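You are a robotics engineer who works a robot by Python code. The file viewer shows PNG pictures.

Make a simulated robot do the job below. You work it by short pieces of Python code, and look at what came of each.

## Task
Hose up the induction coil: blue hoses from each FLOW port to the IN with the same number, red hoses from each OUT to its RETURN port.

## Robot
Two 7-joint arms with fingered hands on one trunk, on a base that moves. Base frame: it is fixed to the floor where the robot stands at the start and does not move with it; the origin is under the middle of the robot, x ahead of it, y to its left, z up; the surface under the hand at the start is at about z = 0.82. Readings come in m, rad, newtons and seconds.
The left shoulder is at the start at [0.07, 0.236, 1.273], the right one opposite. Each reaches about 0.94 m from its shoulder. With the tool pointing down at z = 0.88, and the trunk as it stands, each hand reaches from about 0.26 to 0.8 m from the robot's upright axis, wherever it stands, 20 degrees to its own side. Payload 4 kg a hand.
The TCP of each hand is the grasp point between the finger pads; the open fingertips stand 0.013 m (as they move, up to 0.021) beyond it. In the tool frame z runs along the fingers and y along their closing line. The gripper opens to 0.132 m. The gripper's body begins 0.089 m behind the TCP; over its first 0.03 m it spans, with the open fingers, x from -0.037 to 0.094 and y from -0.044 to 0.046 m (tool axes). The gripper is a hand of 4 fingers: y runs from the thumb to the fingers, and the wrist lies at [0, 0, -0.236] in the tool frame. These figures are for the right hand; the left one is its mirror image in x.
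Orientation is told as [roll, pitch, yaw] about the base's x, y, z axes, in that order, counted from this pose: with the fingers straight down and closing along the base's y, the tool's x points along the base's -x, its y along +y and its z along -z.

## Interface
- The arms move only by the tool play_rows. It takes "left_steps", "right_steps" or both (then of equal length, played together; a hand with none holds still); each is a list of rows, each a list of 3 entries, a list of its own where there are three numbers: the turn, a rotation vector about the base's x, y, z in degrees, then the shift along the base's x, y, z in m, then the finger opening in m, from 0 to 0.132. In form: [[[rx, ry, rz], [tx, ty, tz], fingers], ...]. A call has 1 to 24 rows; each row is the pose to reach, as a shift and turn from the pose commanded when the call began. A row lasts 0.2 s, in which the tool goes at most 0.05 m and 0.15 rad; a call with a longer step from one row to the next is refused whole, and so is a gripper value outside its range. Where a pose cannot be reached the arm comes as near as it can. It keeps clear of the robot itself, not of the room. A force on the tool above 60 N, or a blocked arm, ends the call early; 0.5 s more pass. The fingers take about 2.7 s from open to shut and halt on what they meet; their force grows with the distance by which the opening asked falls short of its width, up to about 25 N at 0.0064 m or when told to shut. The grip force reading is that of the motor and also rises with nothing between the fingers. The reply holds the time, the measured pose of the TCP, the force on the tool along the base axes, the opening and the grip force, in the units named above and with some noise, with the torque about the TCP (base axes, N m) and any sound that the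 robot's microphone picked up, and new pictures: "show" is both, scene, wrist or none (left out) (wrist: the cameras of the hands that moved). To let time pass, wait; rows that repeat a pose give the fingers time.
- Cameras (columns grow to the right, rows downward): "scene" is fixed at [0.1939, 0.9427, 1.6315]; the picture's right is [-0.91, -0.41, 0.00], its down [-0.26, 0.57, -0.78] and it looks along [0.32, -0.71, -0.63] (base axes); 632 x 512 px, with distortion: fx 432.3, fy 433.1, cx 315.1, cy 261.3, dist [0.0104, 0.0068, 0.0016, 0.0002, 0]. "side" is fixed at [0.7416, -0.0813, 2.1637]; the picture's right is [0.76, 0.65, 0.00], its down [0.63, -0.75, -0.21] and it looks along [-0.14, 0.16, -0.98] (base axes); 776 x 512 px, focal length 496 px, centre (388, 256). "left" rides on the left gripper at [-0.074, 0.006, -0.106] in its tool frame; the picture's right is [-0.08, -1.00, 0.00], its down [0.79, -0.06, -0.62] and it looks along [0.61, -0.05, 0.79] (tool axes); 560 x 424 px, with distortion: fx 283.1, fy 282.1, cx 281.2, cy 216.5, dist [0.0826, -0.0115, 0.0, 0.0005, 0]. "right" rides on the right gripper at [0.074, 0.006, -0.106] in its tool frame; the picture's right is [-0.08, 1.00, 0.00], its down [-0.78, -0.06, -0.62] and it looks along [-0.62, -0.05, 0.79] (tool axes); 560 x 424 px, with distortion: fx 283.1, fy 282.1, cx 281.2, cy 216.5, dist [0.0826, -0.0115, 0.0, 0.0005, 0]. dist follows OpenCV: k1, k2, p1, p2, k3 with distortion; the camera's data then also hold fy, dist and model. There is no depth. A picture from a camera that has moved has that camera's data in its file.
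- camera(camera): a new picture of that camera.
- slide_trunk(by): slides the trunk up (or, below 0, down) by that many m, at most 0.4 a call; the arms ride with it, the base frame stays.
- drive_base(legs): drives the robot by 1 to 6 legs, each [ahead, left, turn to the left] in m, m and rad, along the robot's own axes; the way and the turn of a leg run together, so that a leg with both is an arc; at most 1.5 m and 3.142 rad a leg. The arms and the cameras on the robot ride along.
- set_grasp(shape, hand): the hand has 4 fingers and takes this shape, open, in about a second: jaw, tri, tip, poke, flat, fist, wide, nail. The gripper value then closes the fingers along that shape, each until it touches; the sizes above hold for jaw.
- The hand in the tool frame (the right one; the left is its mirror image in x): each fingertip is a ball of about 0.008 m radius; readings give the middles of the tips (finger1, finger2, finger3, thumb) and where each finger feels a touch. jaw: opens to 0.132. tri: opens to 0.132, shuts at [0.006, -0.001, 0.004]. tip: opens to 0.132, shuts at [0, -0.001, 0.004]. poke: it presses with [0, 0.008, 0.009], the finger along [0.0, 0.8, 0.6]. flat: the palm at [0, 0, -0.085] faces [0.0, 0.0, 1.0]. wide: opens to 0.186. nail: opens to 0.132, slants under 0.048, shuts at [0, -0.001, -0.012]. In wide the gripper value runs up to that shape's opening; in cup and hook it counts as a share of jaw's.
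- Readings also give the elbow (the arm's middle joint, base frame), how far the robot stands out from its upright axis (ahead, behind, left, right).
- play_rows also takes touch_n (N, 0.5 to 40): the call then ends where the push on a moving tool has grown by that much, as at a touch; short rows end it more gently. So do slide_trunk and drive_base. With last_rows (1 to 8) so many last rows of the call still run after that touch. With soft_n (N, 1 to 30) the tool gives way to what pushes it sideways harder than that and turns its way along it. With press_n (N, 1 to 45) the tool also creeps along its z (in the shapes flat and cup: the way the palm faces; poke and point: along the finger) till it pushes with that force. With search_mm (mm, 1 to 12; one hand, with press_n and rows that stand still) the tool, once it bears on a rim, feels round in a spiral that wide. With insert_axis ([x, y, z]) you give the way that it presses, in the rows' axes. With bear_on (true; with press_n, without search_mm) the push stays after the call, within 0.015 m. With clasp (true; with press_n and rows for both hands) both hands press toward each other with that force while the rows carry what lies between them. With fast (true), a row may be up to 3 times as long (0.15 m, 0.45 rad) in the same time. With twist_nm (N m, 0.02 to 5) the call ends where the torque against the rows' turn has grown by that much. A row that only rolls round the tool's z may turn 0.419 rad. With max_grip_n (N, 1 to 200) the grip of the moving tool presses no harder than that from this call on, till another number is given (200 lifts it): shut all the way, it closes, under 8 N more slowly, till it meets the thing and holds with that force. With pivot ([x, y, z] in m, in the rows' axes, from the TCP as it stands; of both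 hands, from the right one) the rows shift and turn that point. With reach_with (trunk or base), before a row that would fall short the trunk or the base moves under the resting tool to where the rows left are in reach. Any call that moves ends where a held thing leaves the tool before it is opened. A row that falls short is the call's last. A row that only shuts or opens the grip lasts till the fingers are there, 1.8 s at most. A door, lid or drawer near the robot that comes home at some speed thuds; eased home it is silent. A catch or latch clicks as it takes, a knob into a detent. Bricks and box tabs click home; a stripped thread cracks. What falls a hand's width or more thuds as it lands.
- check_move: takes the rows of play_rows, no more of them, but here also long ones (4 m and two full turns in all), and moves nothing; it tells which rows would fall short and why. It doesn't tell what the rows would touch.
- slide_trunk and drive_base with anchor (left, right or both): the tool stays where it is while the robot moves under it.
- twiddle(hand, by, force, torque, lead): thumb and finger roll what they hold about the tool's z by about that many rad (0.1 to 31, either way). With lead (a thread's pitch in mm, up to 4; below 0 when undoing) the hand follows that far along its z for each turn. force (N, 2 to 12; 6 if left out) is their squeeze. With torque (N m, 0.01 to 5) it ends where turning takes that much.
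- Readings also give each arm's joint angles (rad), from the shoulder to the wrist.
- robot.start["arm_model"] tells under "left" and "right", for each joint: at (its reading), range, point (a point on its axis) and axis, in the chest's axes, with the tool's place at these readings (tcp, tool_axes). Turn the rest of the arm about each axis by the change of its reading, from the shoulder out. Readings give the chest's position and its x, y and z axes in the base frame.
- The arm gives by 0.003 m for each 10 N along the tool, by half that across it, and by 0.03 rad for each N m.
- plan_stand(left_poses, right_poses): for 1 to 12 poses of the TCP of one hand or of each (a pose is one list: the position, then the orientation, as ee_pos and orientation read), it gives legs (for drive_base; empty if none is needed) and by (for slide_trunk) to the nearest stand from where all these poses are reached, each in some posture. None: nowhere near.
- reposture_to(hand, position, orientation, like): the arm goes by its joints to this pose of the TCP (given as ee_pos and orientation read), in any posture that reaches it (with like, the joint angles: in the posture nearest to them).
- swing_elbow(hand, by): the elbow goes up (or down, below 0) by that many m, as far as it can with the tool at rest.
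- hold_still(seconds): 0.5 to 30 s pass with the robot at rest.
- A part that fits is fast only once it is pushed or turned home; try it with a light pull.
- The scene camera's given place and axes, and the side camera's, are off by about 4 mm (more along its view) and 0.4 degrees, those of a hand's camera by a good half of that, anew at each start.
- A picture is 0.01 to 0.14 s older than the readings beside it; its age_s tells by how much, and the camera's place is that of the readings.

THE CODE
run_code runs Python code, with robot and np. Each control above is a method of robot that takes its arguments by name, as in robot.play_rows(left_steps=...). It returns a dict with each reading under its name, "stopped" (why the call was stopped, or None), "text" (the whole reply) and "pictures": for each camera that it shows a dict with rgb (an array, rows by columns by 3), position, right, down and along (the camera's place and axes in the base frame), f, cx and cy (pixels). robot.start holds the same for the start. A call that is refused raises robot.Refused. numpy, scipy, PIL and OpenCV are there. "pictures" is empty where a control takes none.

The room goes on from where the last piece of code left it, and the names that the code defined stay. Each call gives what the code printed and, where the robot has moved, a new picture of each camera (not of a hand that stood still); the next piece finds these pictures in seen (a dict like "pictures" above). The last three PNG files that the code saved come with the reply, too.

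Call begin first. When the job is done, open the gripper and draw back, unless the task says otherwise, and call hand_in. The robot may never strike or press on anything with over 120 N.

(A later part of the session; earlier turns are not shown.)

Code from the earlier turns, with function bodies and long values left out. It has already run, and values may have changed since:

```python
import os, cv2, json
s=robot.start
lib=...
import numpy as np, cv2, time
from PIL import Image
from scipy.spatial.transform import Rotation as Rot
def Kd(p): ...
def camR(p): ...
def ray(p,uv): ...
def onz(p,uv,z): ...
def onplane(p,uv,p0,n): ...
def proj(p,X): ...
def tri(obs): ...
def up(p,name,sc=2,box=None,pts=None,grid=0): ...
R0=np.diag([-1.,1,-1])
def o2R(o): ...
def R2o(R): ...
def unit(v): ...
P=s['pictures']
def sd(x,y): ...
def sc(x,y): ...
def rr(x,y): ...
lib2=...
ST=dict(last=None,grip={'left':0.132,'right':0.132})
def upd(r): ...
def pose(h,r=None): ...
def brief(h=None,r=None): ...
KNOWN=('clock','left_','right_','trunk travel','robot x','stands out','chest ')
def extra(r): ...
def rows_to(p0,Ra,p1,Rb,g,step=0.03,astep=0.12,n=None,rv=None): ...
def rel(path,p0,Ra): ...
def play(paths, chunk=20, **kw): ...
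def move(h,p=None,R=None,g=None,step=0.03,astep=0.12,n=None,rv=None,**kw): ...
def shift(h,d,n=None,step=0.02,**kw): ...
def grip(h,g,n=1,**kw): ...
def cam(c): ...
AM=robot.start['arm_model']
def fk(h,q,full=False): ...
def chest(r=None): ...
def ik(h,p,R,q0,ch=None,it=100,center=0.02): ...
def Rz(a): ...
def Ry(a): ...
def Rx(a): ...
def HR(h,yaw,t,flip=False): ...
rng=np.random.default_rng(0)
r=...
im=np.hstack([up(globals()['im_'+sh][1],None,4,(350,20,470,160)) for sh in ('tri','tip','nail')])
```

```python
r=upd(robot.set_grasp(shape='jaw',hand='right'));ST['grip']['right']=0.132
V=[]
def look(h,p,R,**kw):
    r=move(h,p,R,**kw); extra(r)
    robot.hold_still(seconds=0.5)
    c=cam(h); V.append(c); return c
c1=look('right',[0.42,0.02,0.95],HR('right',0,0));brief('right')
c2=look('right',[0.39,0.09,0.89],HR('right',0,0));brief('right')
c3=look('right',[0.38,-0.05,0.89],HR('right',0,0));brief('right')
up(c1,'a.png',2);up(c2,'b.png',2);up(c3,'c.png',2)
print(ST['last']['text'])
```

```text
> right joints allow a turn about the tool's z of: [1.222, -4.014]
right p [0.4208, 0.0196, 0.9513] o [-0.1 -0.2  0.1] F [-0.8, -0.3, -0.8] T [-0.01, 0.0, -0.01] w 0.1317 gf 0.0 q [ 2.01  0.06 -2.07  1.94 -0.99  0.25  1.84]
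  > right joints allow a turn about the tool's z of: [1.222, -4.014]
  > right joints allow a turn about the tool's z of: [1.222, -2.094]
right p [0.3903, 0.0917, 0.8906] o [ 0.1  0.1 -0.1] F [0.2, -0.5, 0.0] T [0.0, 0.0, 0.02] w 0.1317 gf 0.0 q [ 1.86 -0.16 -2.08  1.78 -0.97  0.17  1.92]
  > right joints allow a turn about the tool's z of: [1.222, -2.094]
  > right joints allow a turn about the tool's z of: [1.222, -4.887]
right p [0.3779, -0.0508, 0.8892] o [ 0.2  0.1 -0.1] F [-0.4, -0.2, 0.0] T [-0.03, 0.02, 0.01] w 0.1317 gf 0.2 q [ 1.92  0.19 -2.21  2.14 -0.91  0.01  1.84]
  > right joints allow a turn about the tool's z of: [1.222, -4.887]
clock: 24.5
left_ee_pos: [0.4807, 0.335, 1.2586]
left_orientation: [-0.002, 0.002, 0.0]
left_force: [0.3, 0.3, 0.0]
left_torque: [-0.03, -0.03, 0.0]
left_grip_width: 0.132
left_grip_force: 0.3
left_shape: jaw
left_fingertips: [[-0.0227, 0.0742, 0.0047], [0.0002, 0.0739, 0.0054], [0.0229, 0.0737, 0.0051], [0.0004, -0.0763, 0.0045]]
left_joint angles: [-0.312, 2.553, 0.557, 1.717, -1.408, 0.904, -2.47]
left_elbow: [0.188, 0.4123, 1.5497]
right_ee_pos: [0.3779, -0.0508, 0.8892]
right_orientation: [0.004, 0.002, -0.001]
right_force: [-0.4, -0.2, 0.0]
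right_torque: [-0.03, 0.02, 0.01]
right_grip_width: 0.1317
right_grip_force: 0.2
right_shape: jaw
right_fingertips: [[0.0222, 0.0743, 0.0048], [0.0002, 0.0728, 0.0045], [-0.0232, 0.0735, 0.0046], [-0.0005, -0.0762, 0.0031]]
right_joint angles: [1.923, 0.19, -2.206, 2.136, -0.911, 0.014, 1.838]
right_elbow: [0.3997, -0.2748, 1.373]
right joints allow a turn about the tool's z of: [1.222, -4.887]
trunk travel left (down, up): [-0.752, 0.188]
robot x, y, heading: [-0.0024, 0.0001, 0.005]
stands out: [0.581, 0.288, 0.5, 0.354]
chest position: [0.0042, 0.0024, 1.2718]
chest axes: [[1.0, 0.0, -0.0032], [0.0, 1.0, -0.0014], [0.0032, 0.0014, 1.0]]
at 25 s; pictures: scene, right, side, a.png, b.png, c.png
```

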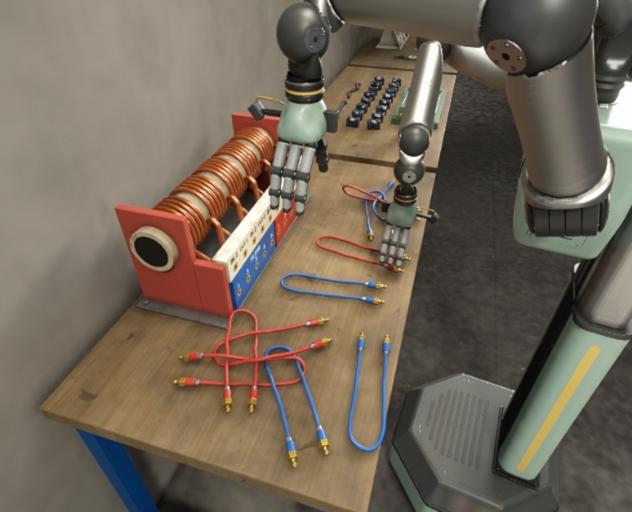

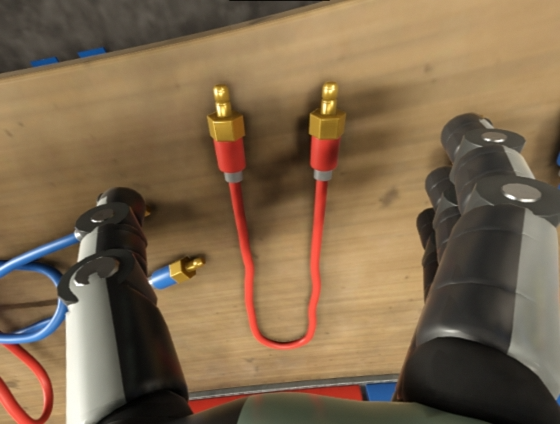

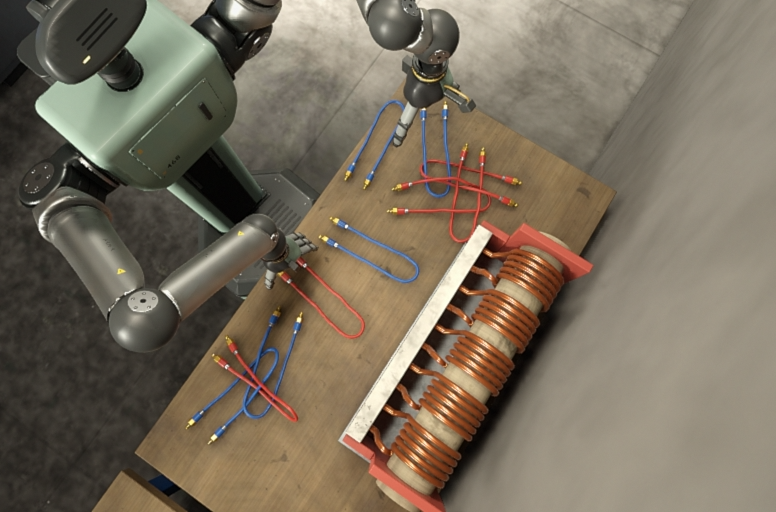

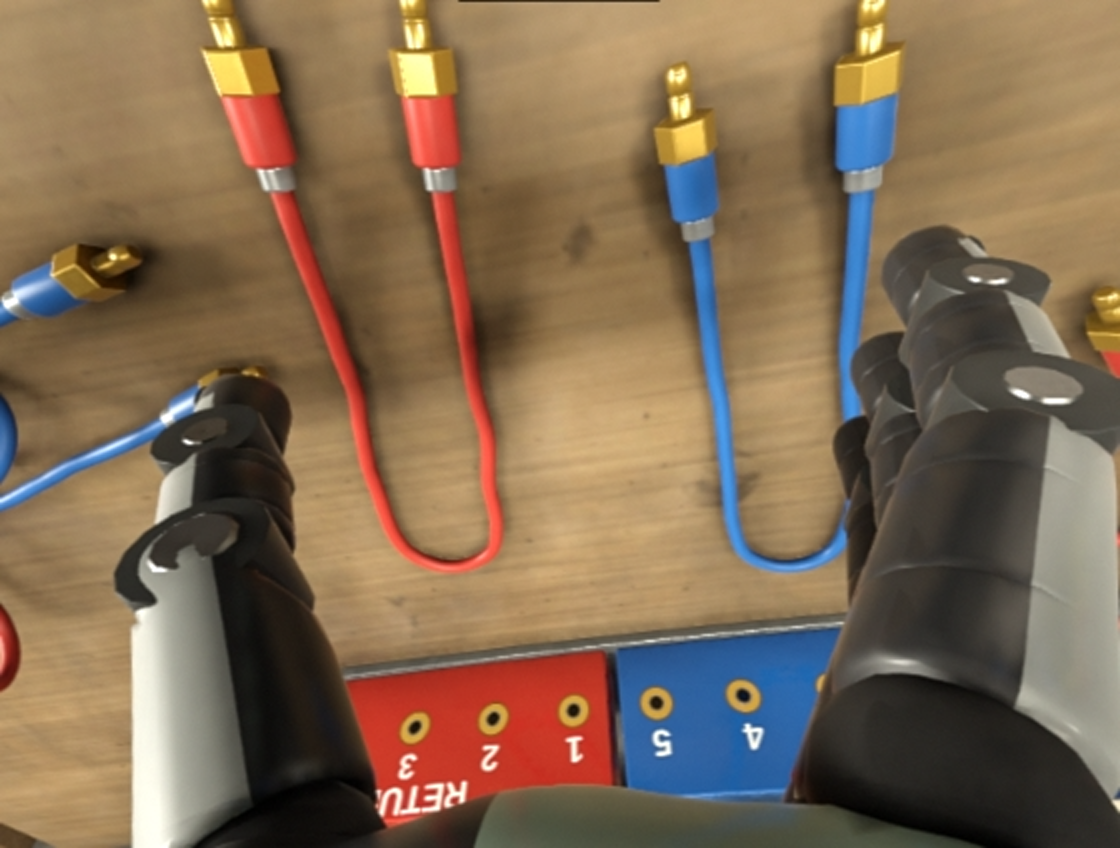

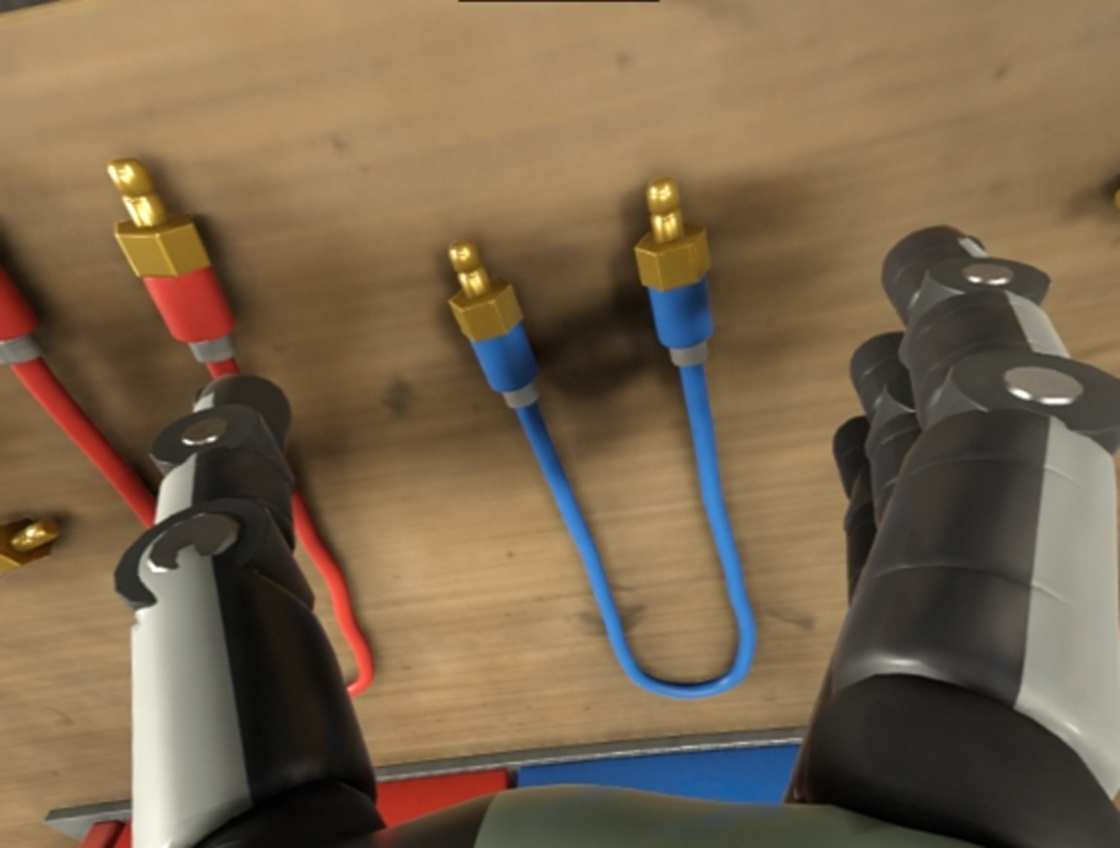

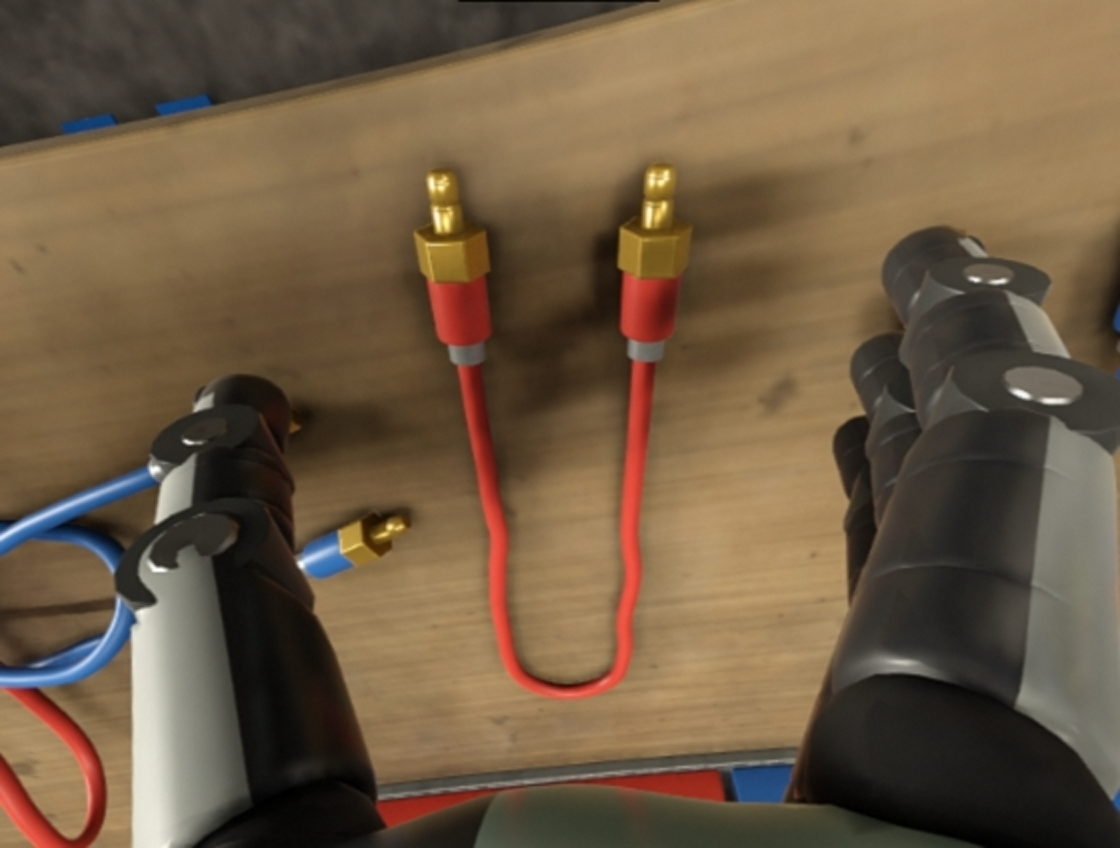

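```python
move('right',[0.42,-0.05,1.0],HR('right',0,0))
PV={'right':[],'left':[]}
for p,yaw,t in [([0.56,0.06,0.98],7,25),([0.60,-0.05,0.95],7,25),([0.63,-0.15,0.95],7,20),([0.60,-0.22,0.98],35,25),([0.58,-0.02,0.97],-25,25),([0.63,-0.05,1.03],7,0),([0.55,-0.08,1.08],7,10)]:
    PV['right'].append(look('right',p,HR('right',yaw,t)))
brief('right')
def mosaic(ims,name,cols=3):
    ims=list(ims);h=max(i.shape[0] for i in ims);w=max(i.shape[1] for i in ims)
    rows=(len(ims)+cols-1)//cols;M=np.zeros((rows*h,min(cols,len(ims))*w,3),np.uint8)
    for k,i in enumerate(ims):M[k//cols*h:k//cols*h+i.shape[0],k%cols*w:k%cols*w+i.shape[1]]=i
    Image.fromarray(M).save(name)
PAN=np.array([0.734,0.002,0.866,np.radians(6.9),0.056,0.085])
def port(row,col,PAN_=None):
    a=PAN if PAN_ is None else PAN_
    u=np.array([np.sin(a[3]),-np.cos(a[3]),0])
    return a[:3]+u*a[4]*(col-5)+np.array([0,0,a[5]*row])
def allports(a=None): return np.array([port(r,c,a) for r in (0,1) for c in range(10)])
mosaic([up(c,None,1,pts=np.clip(proj(c,allports()),-999,999)) for c in PV['right']],'a.png')
```

```text
> right joints allow a turn about the tool's z of: [1.571, -2.094]
  > right joints allow a turn about the tool's z of: [1.745, -4.538]
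  > right joints allow a turn about the tool's z of: [2.094, -4.189]
  > right joints allow a turn about the tool's z of: [2.618, -3.491]
  > right joints allow a turn about the tool's z of: [1.047, -5.236]
  > right joints allow a turn about the tool's z of: [2.094, -4.189]
  > right joints allow a turn about the tool's z of: [1.745, -4.538]
right p [0.55, -0.0783, 1.0799] o [  0.1 -10.3   7.2] F [-0.7, 0.1, 0.5] T [-0.03, 0.0, 0.0] w 0.1317 gf 0.1 q [ 2.13  0.38 -1.96  1.81 -1.23  0.29  1.29]
  > right joints allow a turn about the tool's z of: [1.745, -4.538]
at 41 s; pictures: scene, right, side, a.png
```

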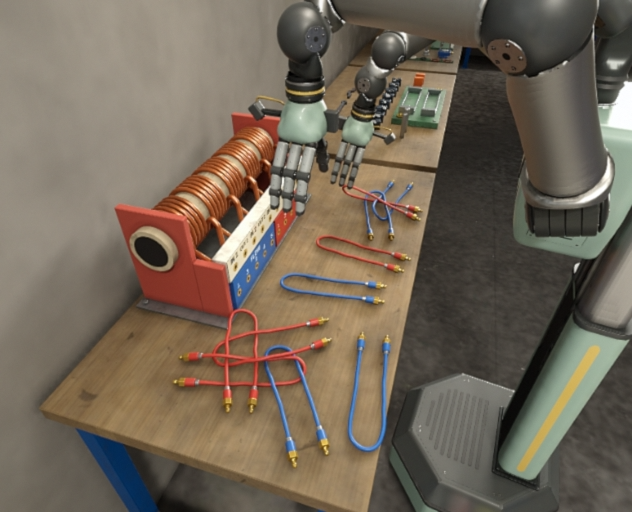

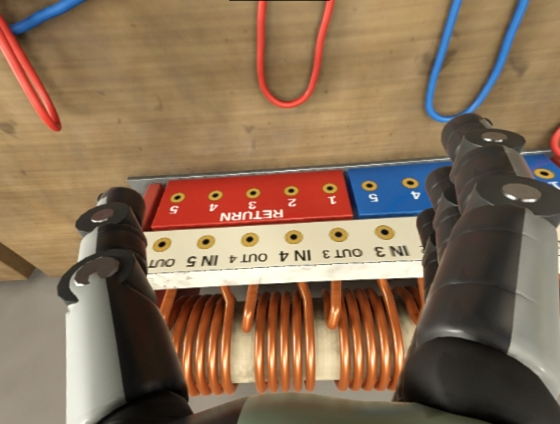

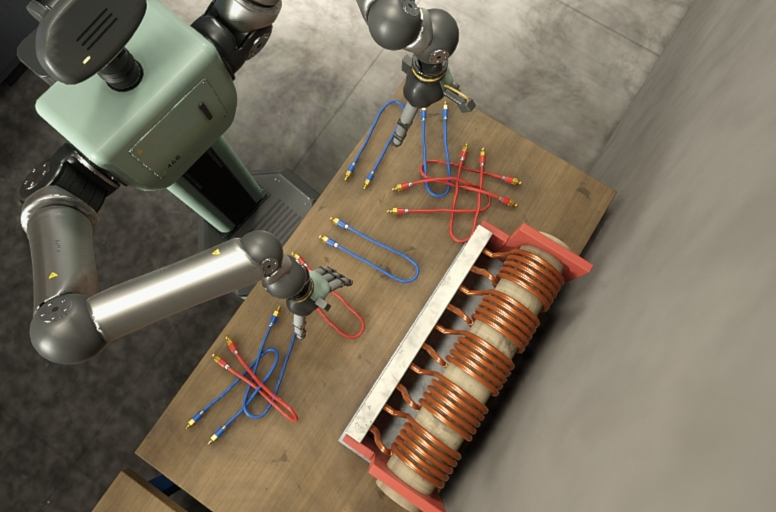

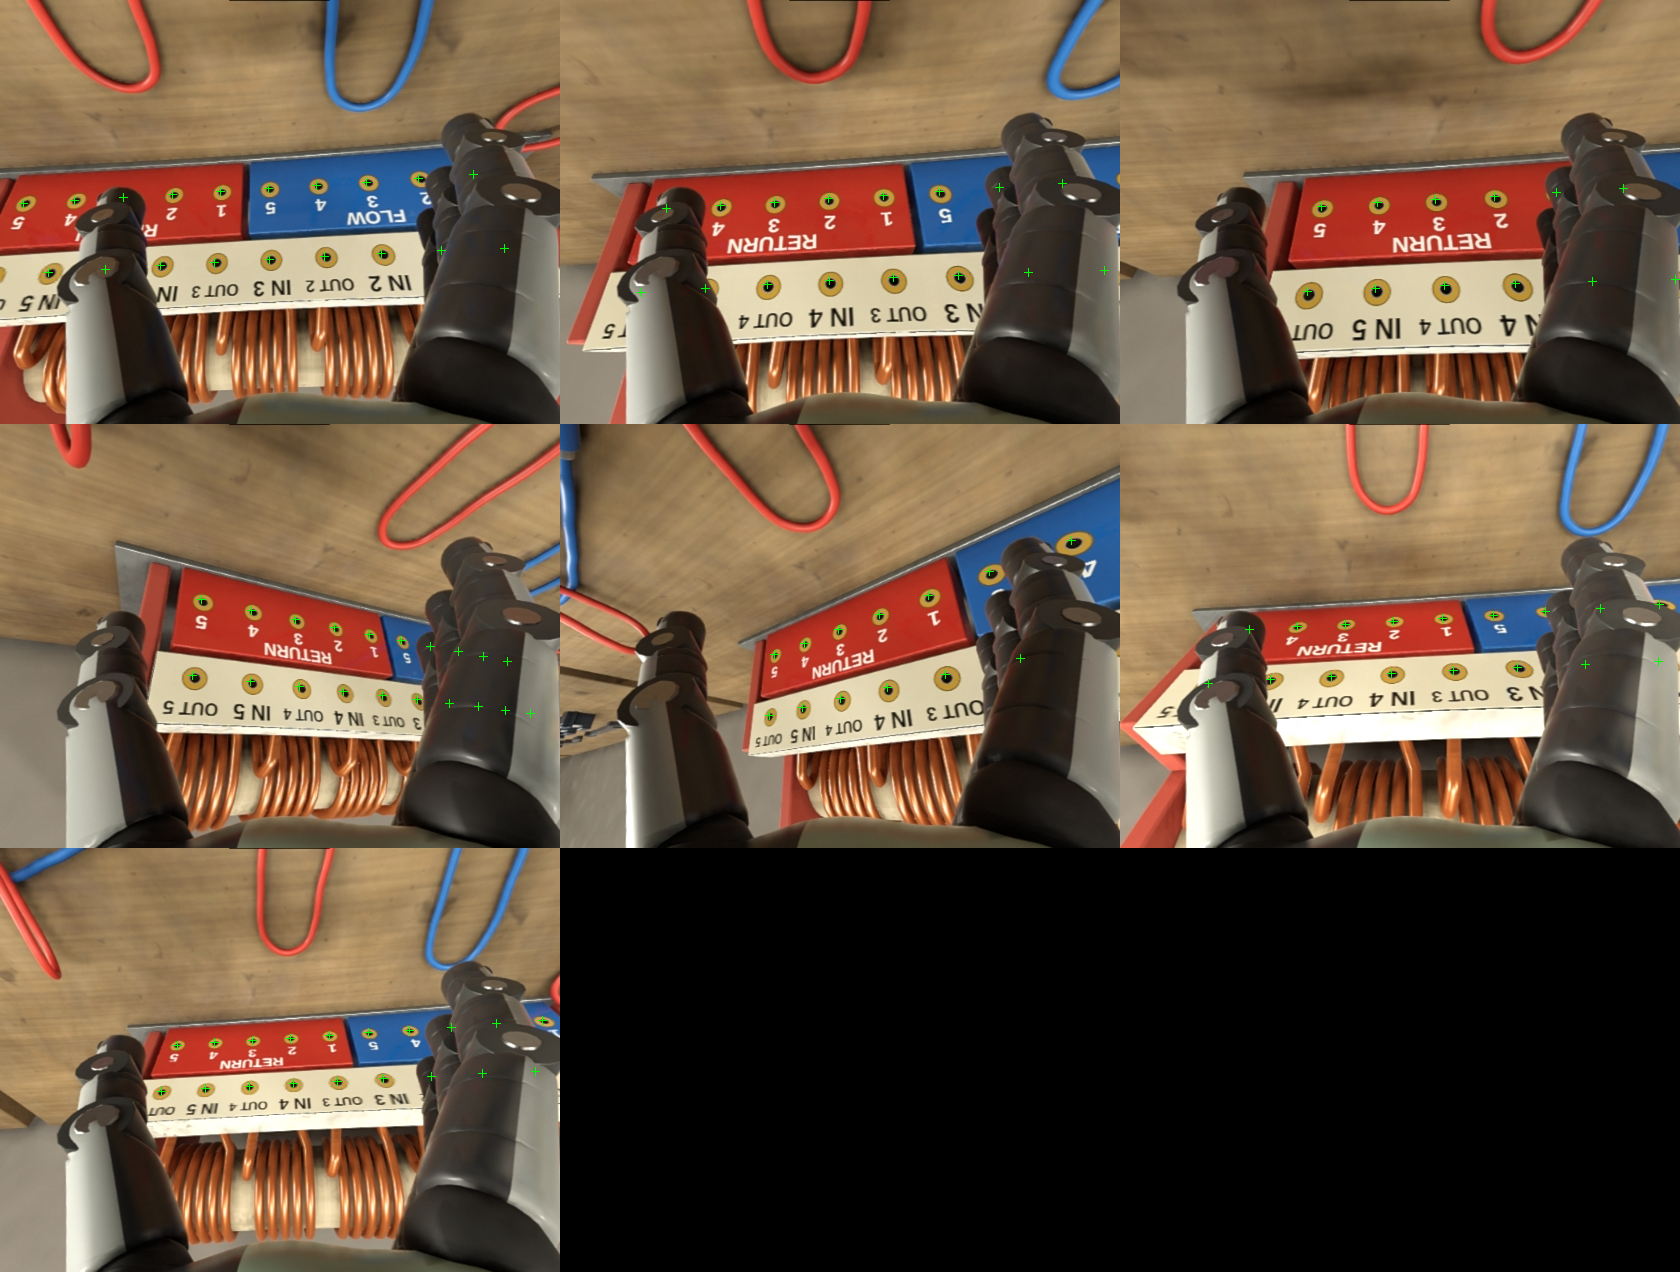

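```python
def extra(r):
    if r.get('stopped'): print('STOPPED',r['stopped'])
    for l in r['text'].split('\n'):
        if l.strip() and not l.startswith(KNOWN) and 'joints allow' not in l: print('  >',l)
move('right',[0.50,-0.25,1.10],HR('right',7,10))
pt=[0.50,0.28,1.15];Rt=HR('left',7,10)
q,e,m=ik('left',pt,Rt,[2.1,0.38,-1.96,1.8,-1.2,0.29,1.0]);print(q,e,m)
try:
    r=upd(robot.reposture_to(hand='left',position=pt,orientation=R2o(Rt).tolist(),like=q.tolist()));brief('left')
except robot.Refused as ex: print('refused',ex)
```

```text
[ 2.3817  0.8732 -2.032   2.003  -1.4661  0.3676  1.1734] 0.0003043324954700152 0.0
left p [0.5005, 0.2792, 1.1491] o [   0.1    9.9 -173. ] F [0.2, 0.1, -0.3] T [-0.04, 0.01, -0.02] w 0.1321 gf 0.1 q [ 2.48  0.84 -2.15  2.02 -1.38  0.4   1.2 ]
at 51 s; pictures: scene, right, left, side
```

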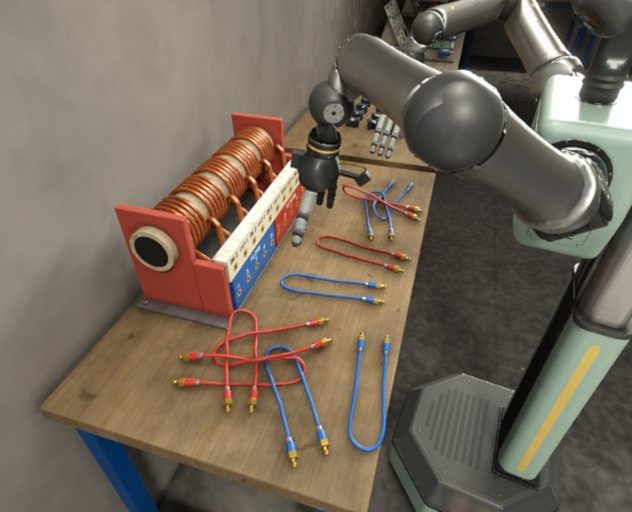

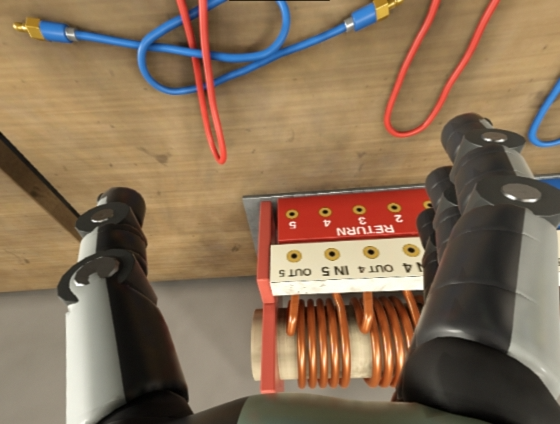

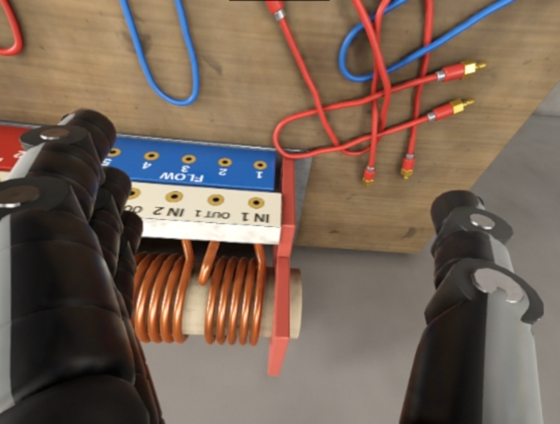

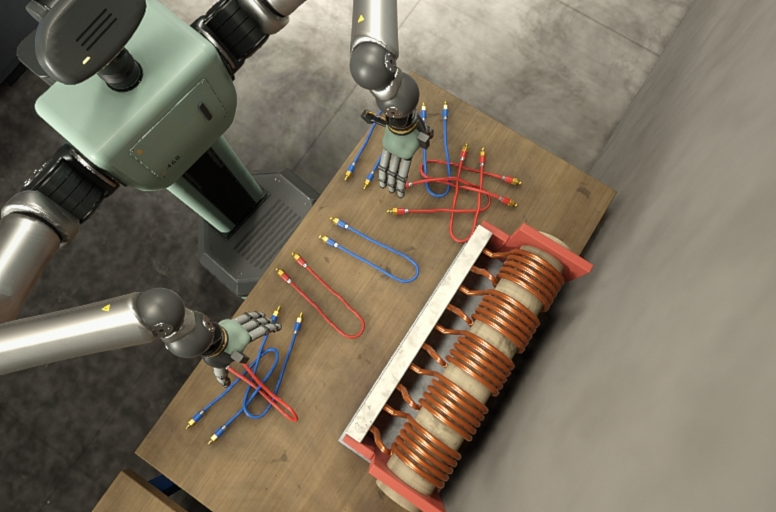

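```python
PV['right'].append(cam('right'))
for p,yaw,t in [([0.55,0.22,0.99],7,25),([0.60,0.15,0.96],7,20),([0.61,0.04,0.97],7,25),([0.57,0.26,1.0],-25,25),([0.57,0.05,0.98],40,25),([0.62,0.15,1.04],7,0),([0.52,0.14,1.08],7,10)]:
    PV['left'].append(look('left',p,HR('left',yaw,t)))
brief('left')
lib3=r'''
def panel_n(a=None):
    a=PAN if a is None else a
    return np.array([np.cos(a[3]),np.sin(a[3]),0.]),np.array([np.sin(a[3]),-np.cos(a[3]),0.])
def rectify(c,X,half=0.016,res=0.0004):
    n,u=panel_n();k=int(half/res);g=np.arange(-k,k+1)*res
    U,W=np.meshgrid(g,-g);Xs=X+U.reshape(-1,1)*u+W.reshape(-1,1)*np.array([0,0,1.])
    uv=proj(c,Xs).astype(np.float32).reshape(2*k+1,2*k+1,2)
    return cv2.remap(c['rgb'],uv[...,0],uv[...,1],cv2.INTER_CUBIC),U,W,uv
def findport(c,row,col):
    X=port(row,col)
    if (X-c['position'])@c['along']<0.05: return None
    q=proj(c,X);H,Wd=c['rgb'].shape[:2]
    if not(14<q[0]<Wd-14 and 14<q[1]<H-14): return None
    im,U,W,uv=rectify(c,X);f=im.astype(float);g=f.max(2)
    hsv=cv2.cvtColor(im,cv2.COLOR_RGB2HSV)
    brass=(hsv[...,0]>12)&(hsv[...,0]<32)&(hsv[...,1]>100)&(hsv[...,2]>70)
    if brass.sum()<500: return None
    vb=np.median(g[brass]);dark=(g<0.55*vb).astype(np.uint8)
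    n,lab,st,ce=cv2.connectedComponentsWithStats(dark)
    best=None
    for i in range(1,n):
        if not(200<st[i,4]<800):continue
        m=lab==i;cu,cw=U[m].mean(),W[m].mean();rr=np.hypot(U-cu,W-cw)
        if np.hypot(cu,cw)>0.007 or rr[m].max()>0.0068: continue
        ring=(rr>0.0062)&(rr<0.0085)
        if brass[ring].mean()<0.8: continue
        nn,u=panel_n();best=proj(c,X+cu*u+cw*np.array([0,0,1.])),np.sqrt(m.sum()/np.pi)*0.0004
    return best
CAL={'left':np.zeros(6),'right':np.zeros(6)}
def fix(c,cal=None):
    h=c['name']
    if h not in CAL: return c
    cal=CAL[h] if cal is None else cal
    raw=c.get('raw',None) or {k:c[k] for k in('position','right','down','along')}
    R=camR(raw);R2=R@Rot.from_rotvec(cal[3:]).as_matrix()
    d=dict(c);d['raw']=raw;d['position']=np.array(raw['position'])+R@cal[:3];d['right'],d['down'],d['along']=R2.T
    return d
'''
open('lib3.py','w').write(lib3); exec(lib3)
OBS=[]
for h in PV:
    for k,c in enumerate(PV[h]):
        o=[(r_,c_,findport(c,r_,c_)) for r_ in (0,1) for c_ in range(10)];o=[x for x in o if x[2] is not None]
        print(h,k,len(o),np.round(np.mean([x[2][1] for x in o]),4) if o else None)
        if o: OBS.append((c,[(x[0],x[1]) for x in o],np.array([x[2][0] for x in o])))
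from scipy.optimize import least_squares
def resid(x):
    a=x[:6];cal={'left':x[6:12],'right':x[12:18]};out=[]
    for k,(c,idx,uv) in enumerate(OBS):
        d=x[18+6*k:24+6*k]
        cc=fix(c,cal[c['name']]+d)
        out.append(((np.atleast_2d(proj(cc,[port(r_,c_,a) for r_,c_ in idx]))-uv)/0.2).ravel())
        out.append(d/np.array([.0005]*3+[.002]*3))
    out.append(x[6:18]/np.array(([.003]*3+[.005]*3)*2))
    return np.concatenate(out)
x0=np.r_[PAN,np.zeros(12+6*len(OBS))]
sol=least_squares(resid,x0,x_scale=0.001,loss='soft_l1');x=sol.x
print(x[:6],np.degrees(x[3]));print(x[6:12],x[12:18]);print(x[18:].reshape(-1,6)*1000);print(np.sqrt(np.mean(sol.fun**2)))
print(np.sqrt(np.diag(np.linalg.inv(sol.jac.T@sol.jac)))[:18]*1000)
mosaic([up(c,None,1) for c in PV['left'][:3]],'a.png')
```

```text
left p [0.5194, 0.139, 1.0789] o [  -0.5   10.  -173.1] F [0.1, -0.8, 0.4] T [-0.01, 0.01, 0.01] w 0.1321 gf 0.1 q [ 2.24  0.49 -2.07  1.98 -1.2   0.3   1.55]
right 0 13 0.0043
right 1 9 0.0043
right 2 8 0.0044
right 3 12 0.0041
right 4 12 0.0042
right 5 9 0.0042
right 6 14 0.004
right 7 8 0.004
left 0 5 0.0042
left 1 8 0.0044
left 2 7 0.0044
left 3 11 0.004
left 4 8 0.0041
left 5 8 0.004
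left 6 11 0.0039
[0.7333 0.0027 0.8715 0.119  0.0559 0.0848] 6.816485604936634
[-0.0014 -0.0008  0.0056 -0.0022  0.0023 -0.0045] [-0.0002  0.0009 -0.0023 -0.0043 -0.0008  0.0005]
[[-0.4845  0.7104  0.4091 -2.534  -1.2202 -0.5154]
 [ 0.3394  0.0429  0.0982 -0.0659  1.0583  0.1305]
 [ 0.0087 -0.1379 -0.3589  1.0344  0.5584 -0.4527]
 [-0.0701 -0.1029  0.2189  0.279  -0.6388  0.169 ]
 [-0.2143 -0.2124 -0.1261  0.6603  0.0561 -0.0543]
 [ 0.0824 -0.0912 -0.0698  0.0764  1.0944  0.4243]
 [ 0.7418 -0.1274 -0.1045  0.4084 -0.3868 -0.3776]
 [-0.1894  0.2367 -0.0795 -1.4746 -0.6057  0.7817]
 [ 0.1861 -0.4001  0.1208  1.8531  0.9112 -0.3775]
 [-0.0795  0.415   0.0474 -1.3594 -0.0196  0.2827]
 [-0.1053 -0.0568  1.1557 -0.1528 -0.7032 -1.1765]
 [-0.1535  0.4867 -0.5223 -1.6375  0.0989 -0.3052]
 [ 0.0415 -0.4254 -0.6754  0.8643 -0.6446  1.0117]
 [-0.0196 -0.0406  0.2673  0.8138 -0.041   0.0346]
 [ 0.0989  0.0431 -0.0226 -0.7316  0.7963 -0.0651]]
0.3492359367213188
[0.5689 0.6834 1.0861 1.8399 0.119  0.1927 0.8998 1.0276 1.0282 1.6187 1.7991 1.3474 0.8504 1.0362 1.017  1.3656 1.6785 1.2489]
at 66 s; pictures: scene, left, side, a.png
```

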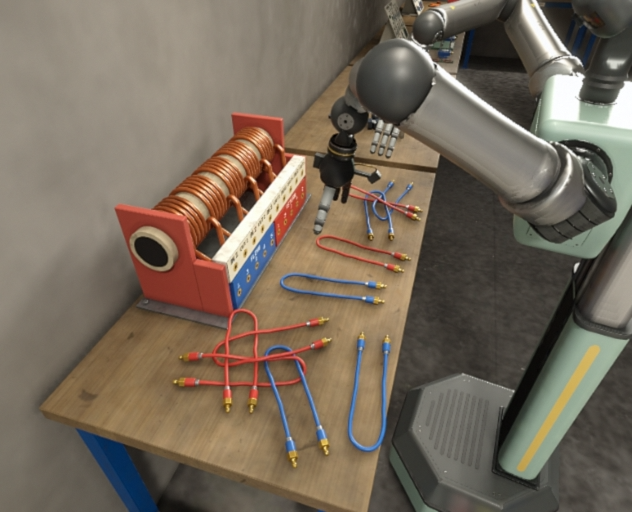

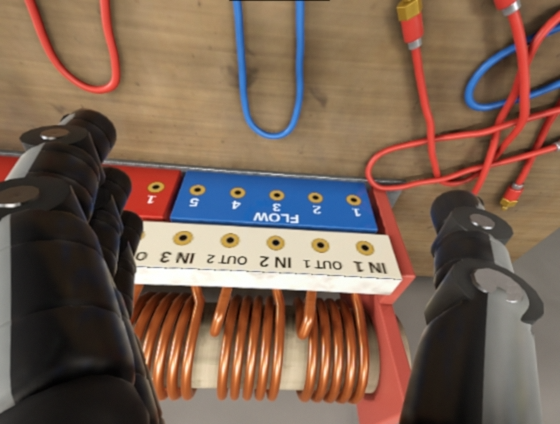

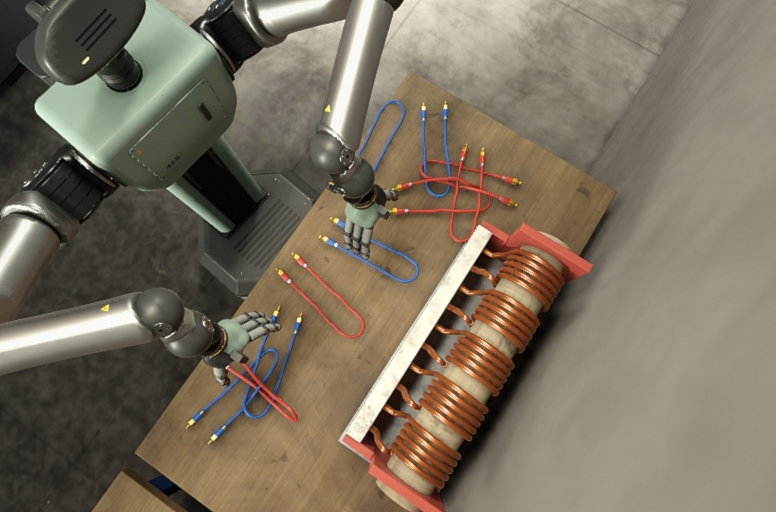

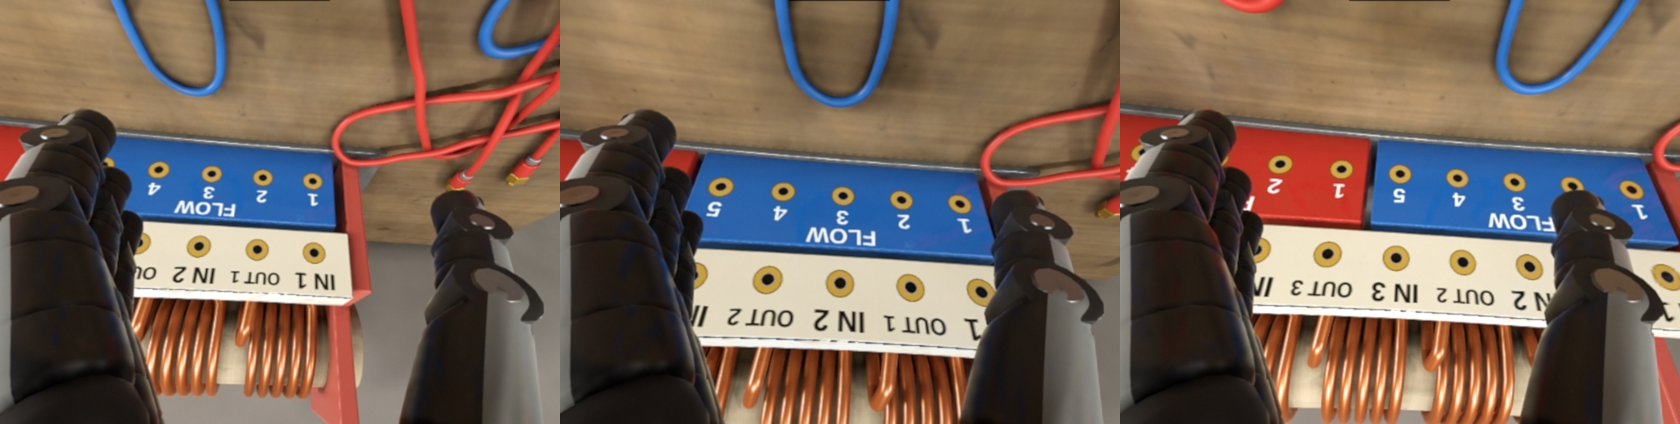

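```python
PAN=x[:6].copy();PAN[4]=0.056;PAN[5]=0.085;CAL['left']=x[6:12].copy();CAL['right']=x[12:18].copy()
a,b,c=[fix(v) for v in (c1,c2,c3)]
def h2(x,y): return ((x+.5)/2-.5,(y+.5)/2-.5)
print('knot',tri([(a,h2(580,240)),(b,h2(398,397)),(c,h2(776,393))]))
print('tip red2',tri([(b,h2(127,175)),(c,h2(660,178))]))
print('tip blue1',tri([(a,h2(678,75)),(b,h2(462,253))]))
def ortho(c,center,z,half=(0.05,0.02),res=0.0001,yaw=0):
    gx=np.arange(-half[0],half[0],res);gy=np.arange(half[1],-half[1],-res);X,Y=np.meshgrid(gx,gy)
    P_=np.c_[X.ravel(),Y.ravel(),0*X.ravel()]@Rz(yaw).T+np.array([center[0],center[1],z])
    uv=proj(c,P_).astype(np.float32).reshape(*X.shape,2)
    return cv2.remap(c['rgb'],uv[...,0],uv[...,1],cv2.INTER_CUBIC)
ims=[]
for cc in (a,b,c):
    im=ortho(cc,(0.38,-0.022),0.831)
    for k in range(0,1000,50): cv2.line(im,(k,0),(k,15 if k%100 else 30),(255,255,255),1)
    for k in range(0,400,50): cv2.line(im,(0,k),(20,k),(255,255,255),1)
    ims.append(im)
mosaic(ims,'a.png',1)
up(a,'b.png',8,(170,0,400,130),grid=10)
```

```text
knot (array([0.4309, 0.0268, 0.8214]), [0.0012668662043892585, 0.0010868853721584409, 0.00096456697559888])
tip red2 (array([ 0.3489, -0.0205,  0.8323]), [0.0008187232416128907, 0.0008187232416127684])
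tip blue1 (array([0.3751, 0.063 , 0.831 ]), [0.0011130102974961117, 0.001113010297496058])
at 66 s; pictures: a.png, b.png
```

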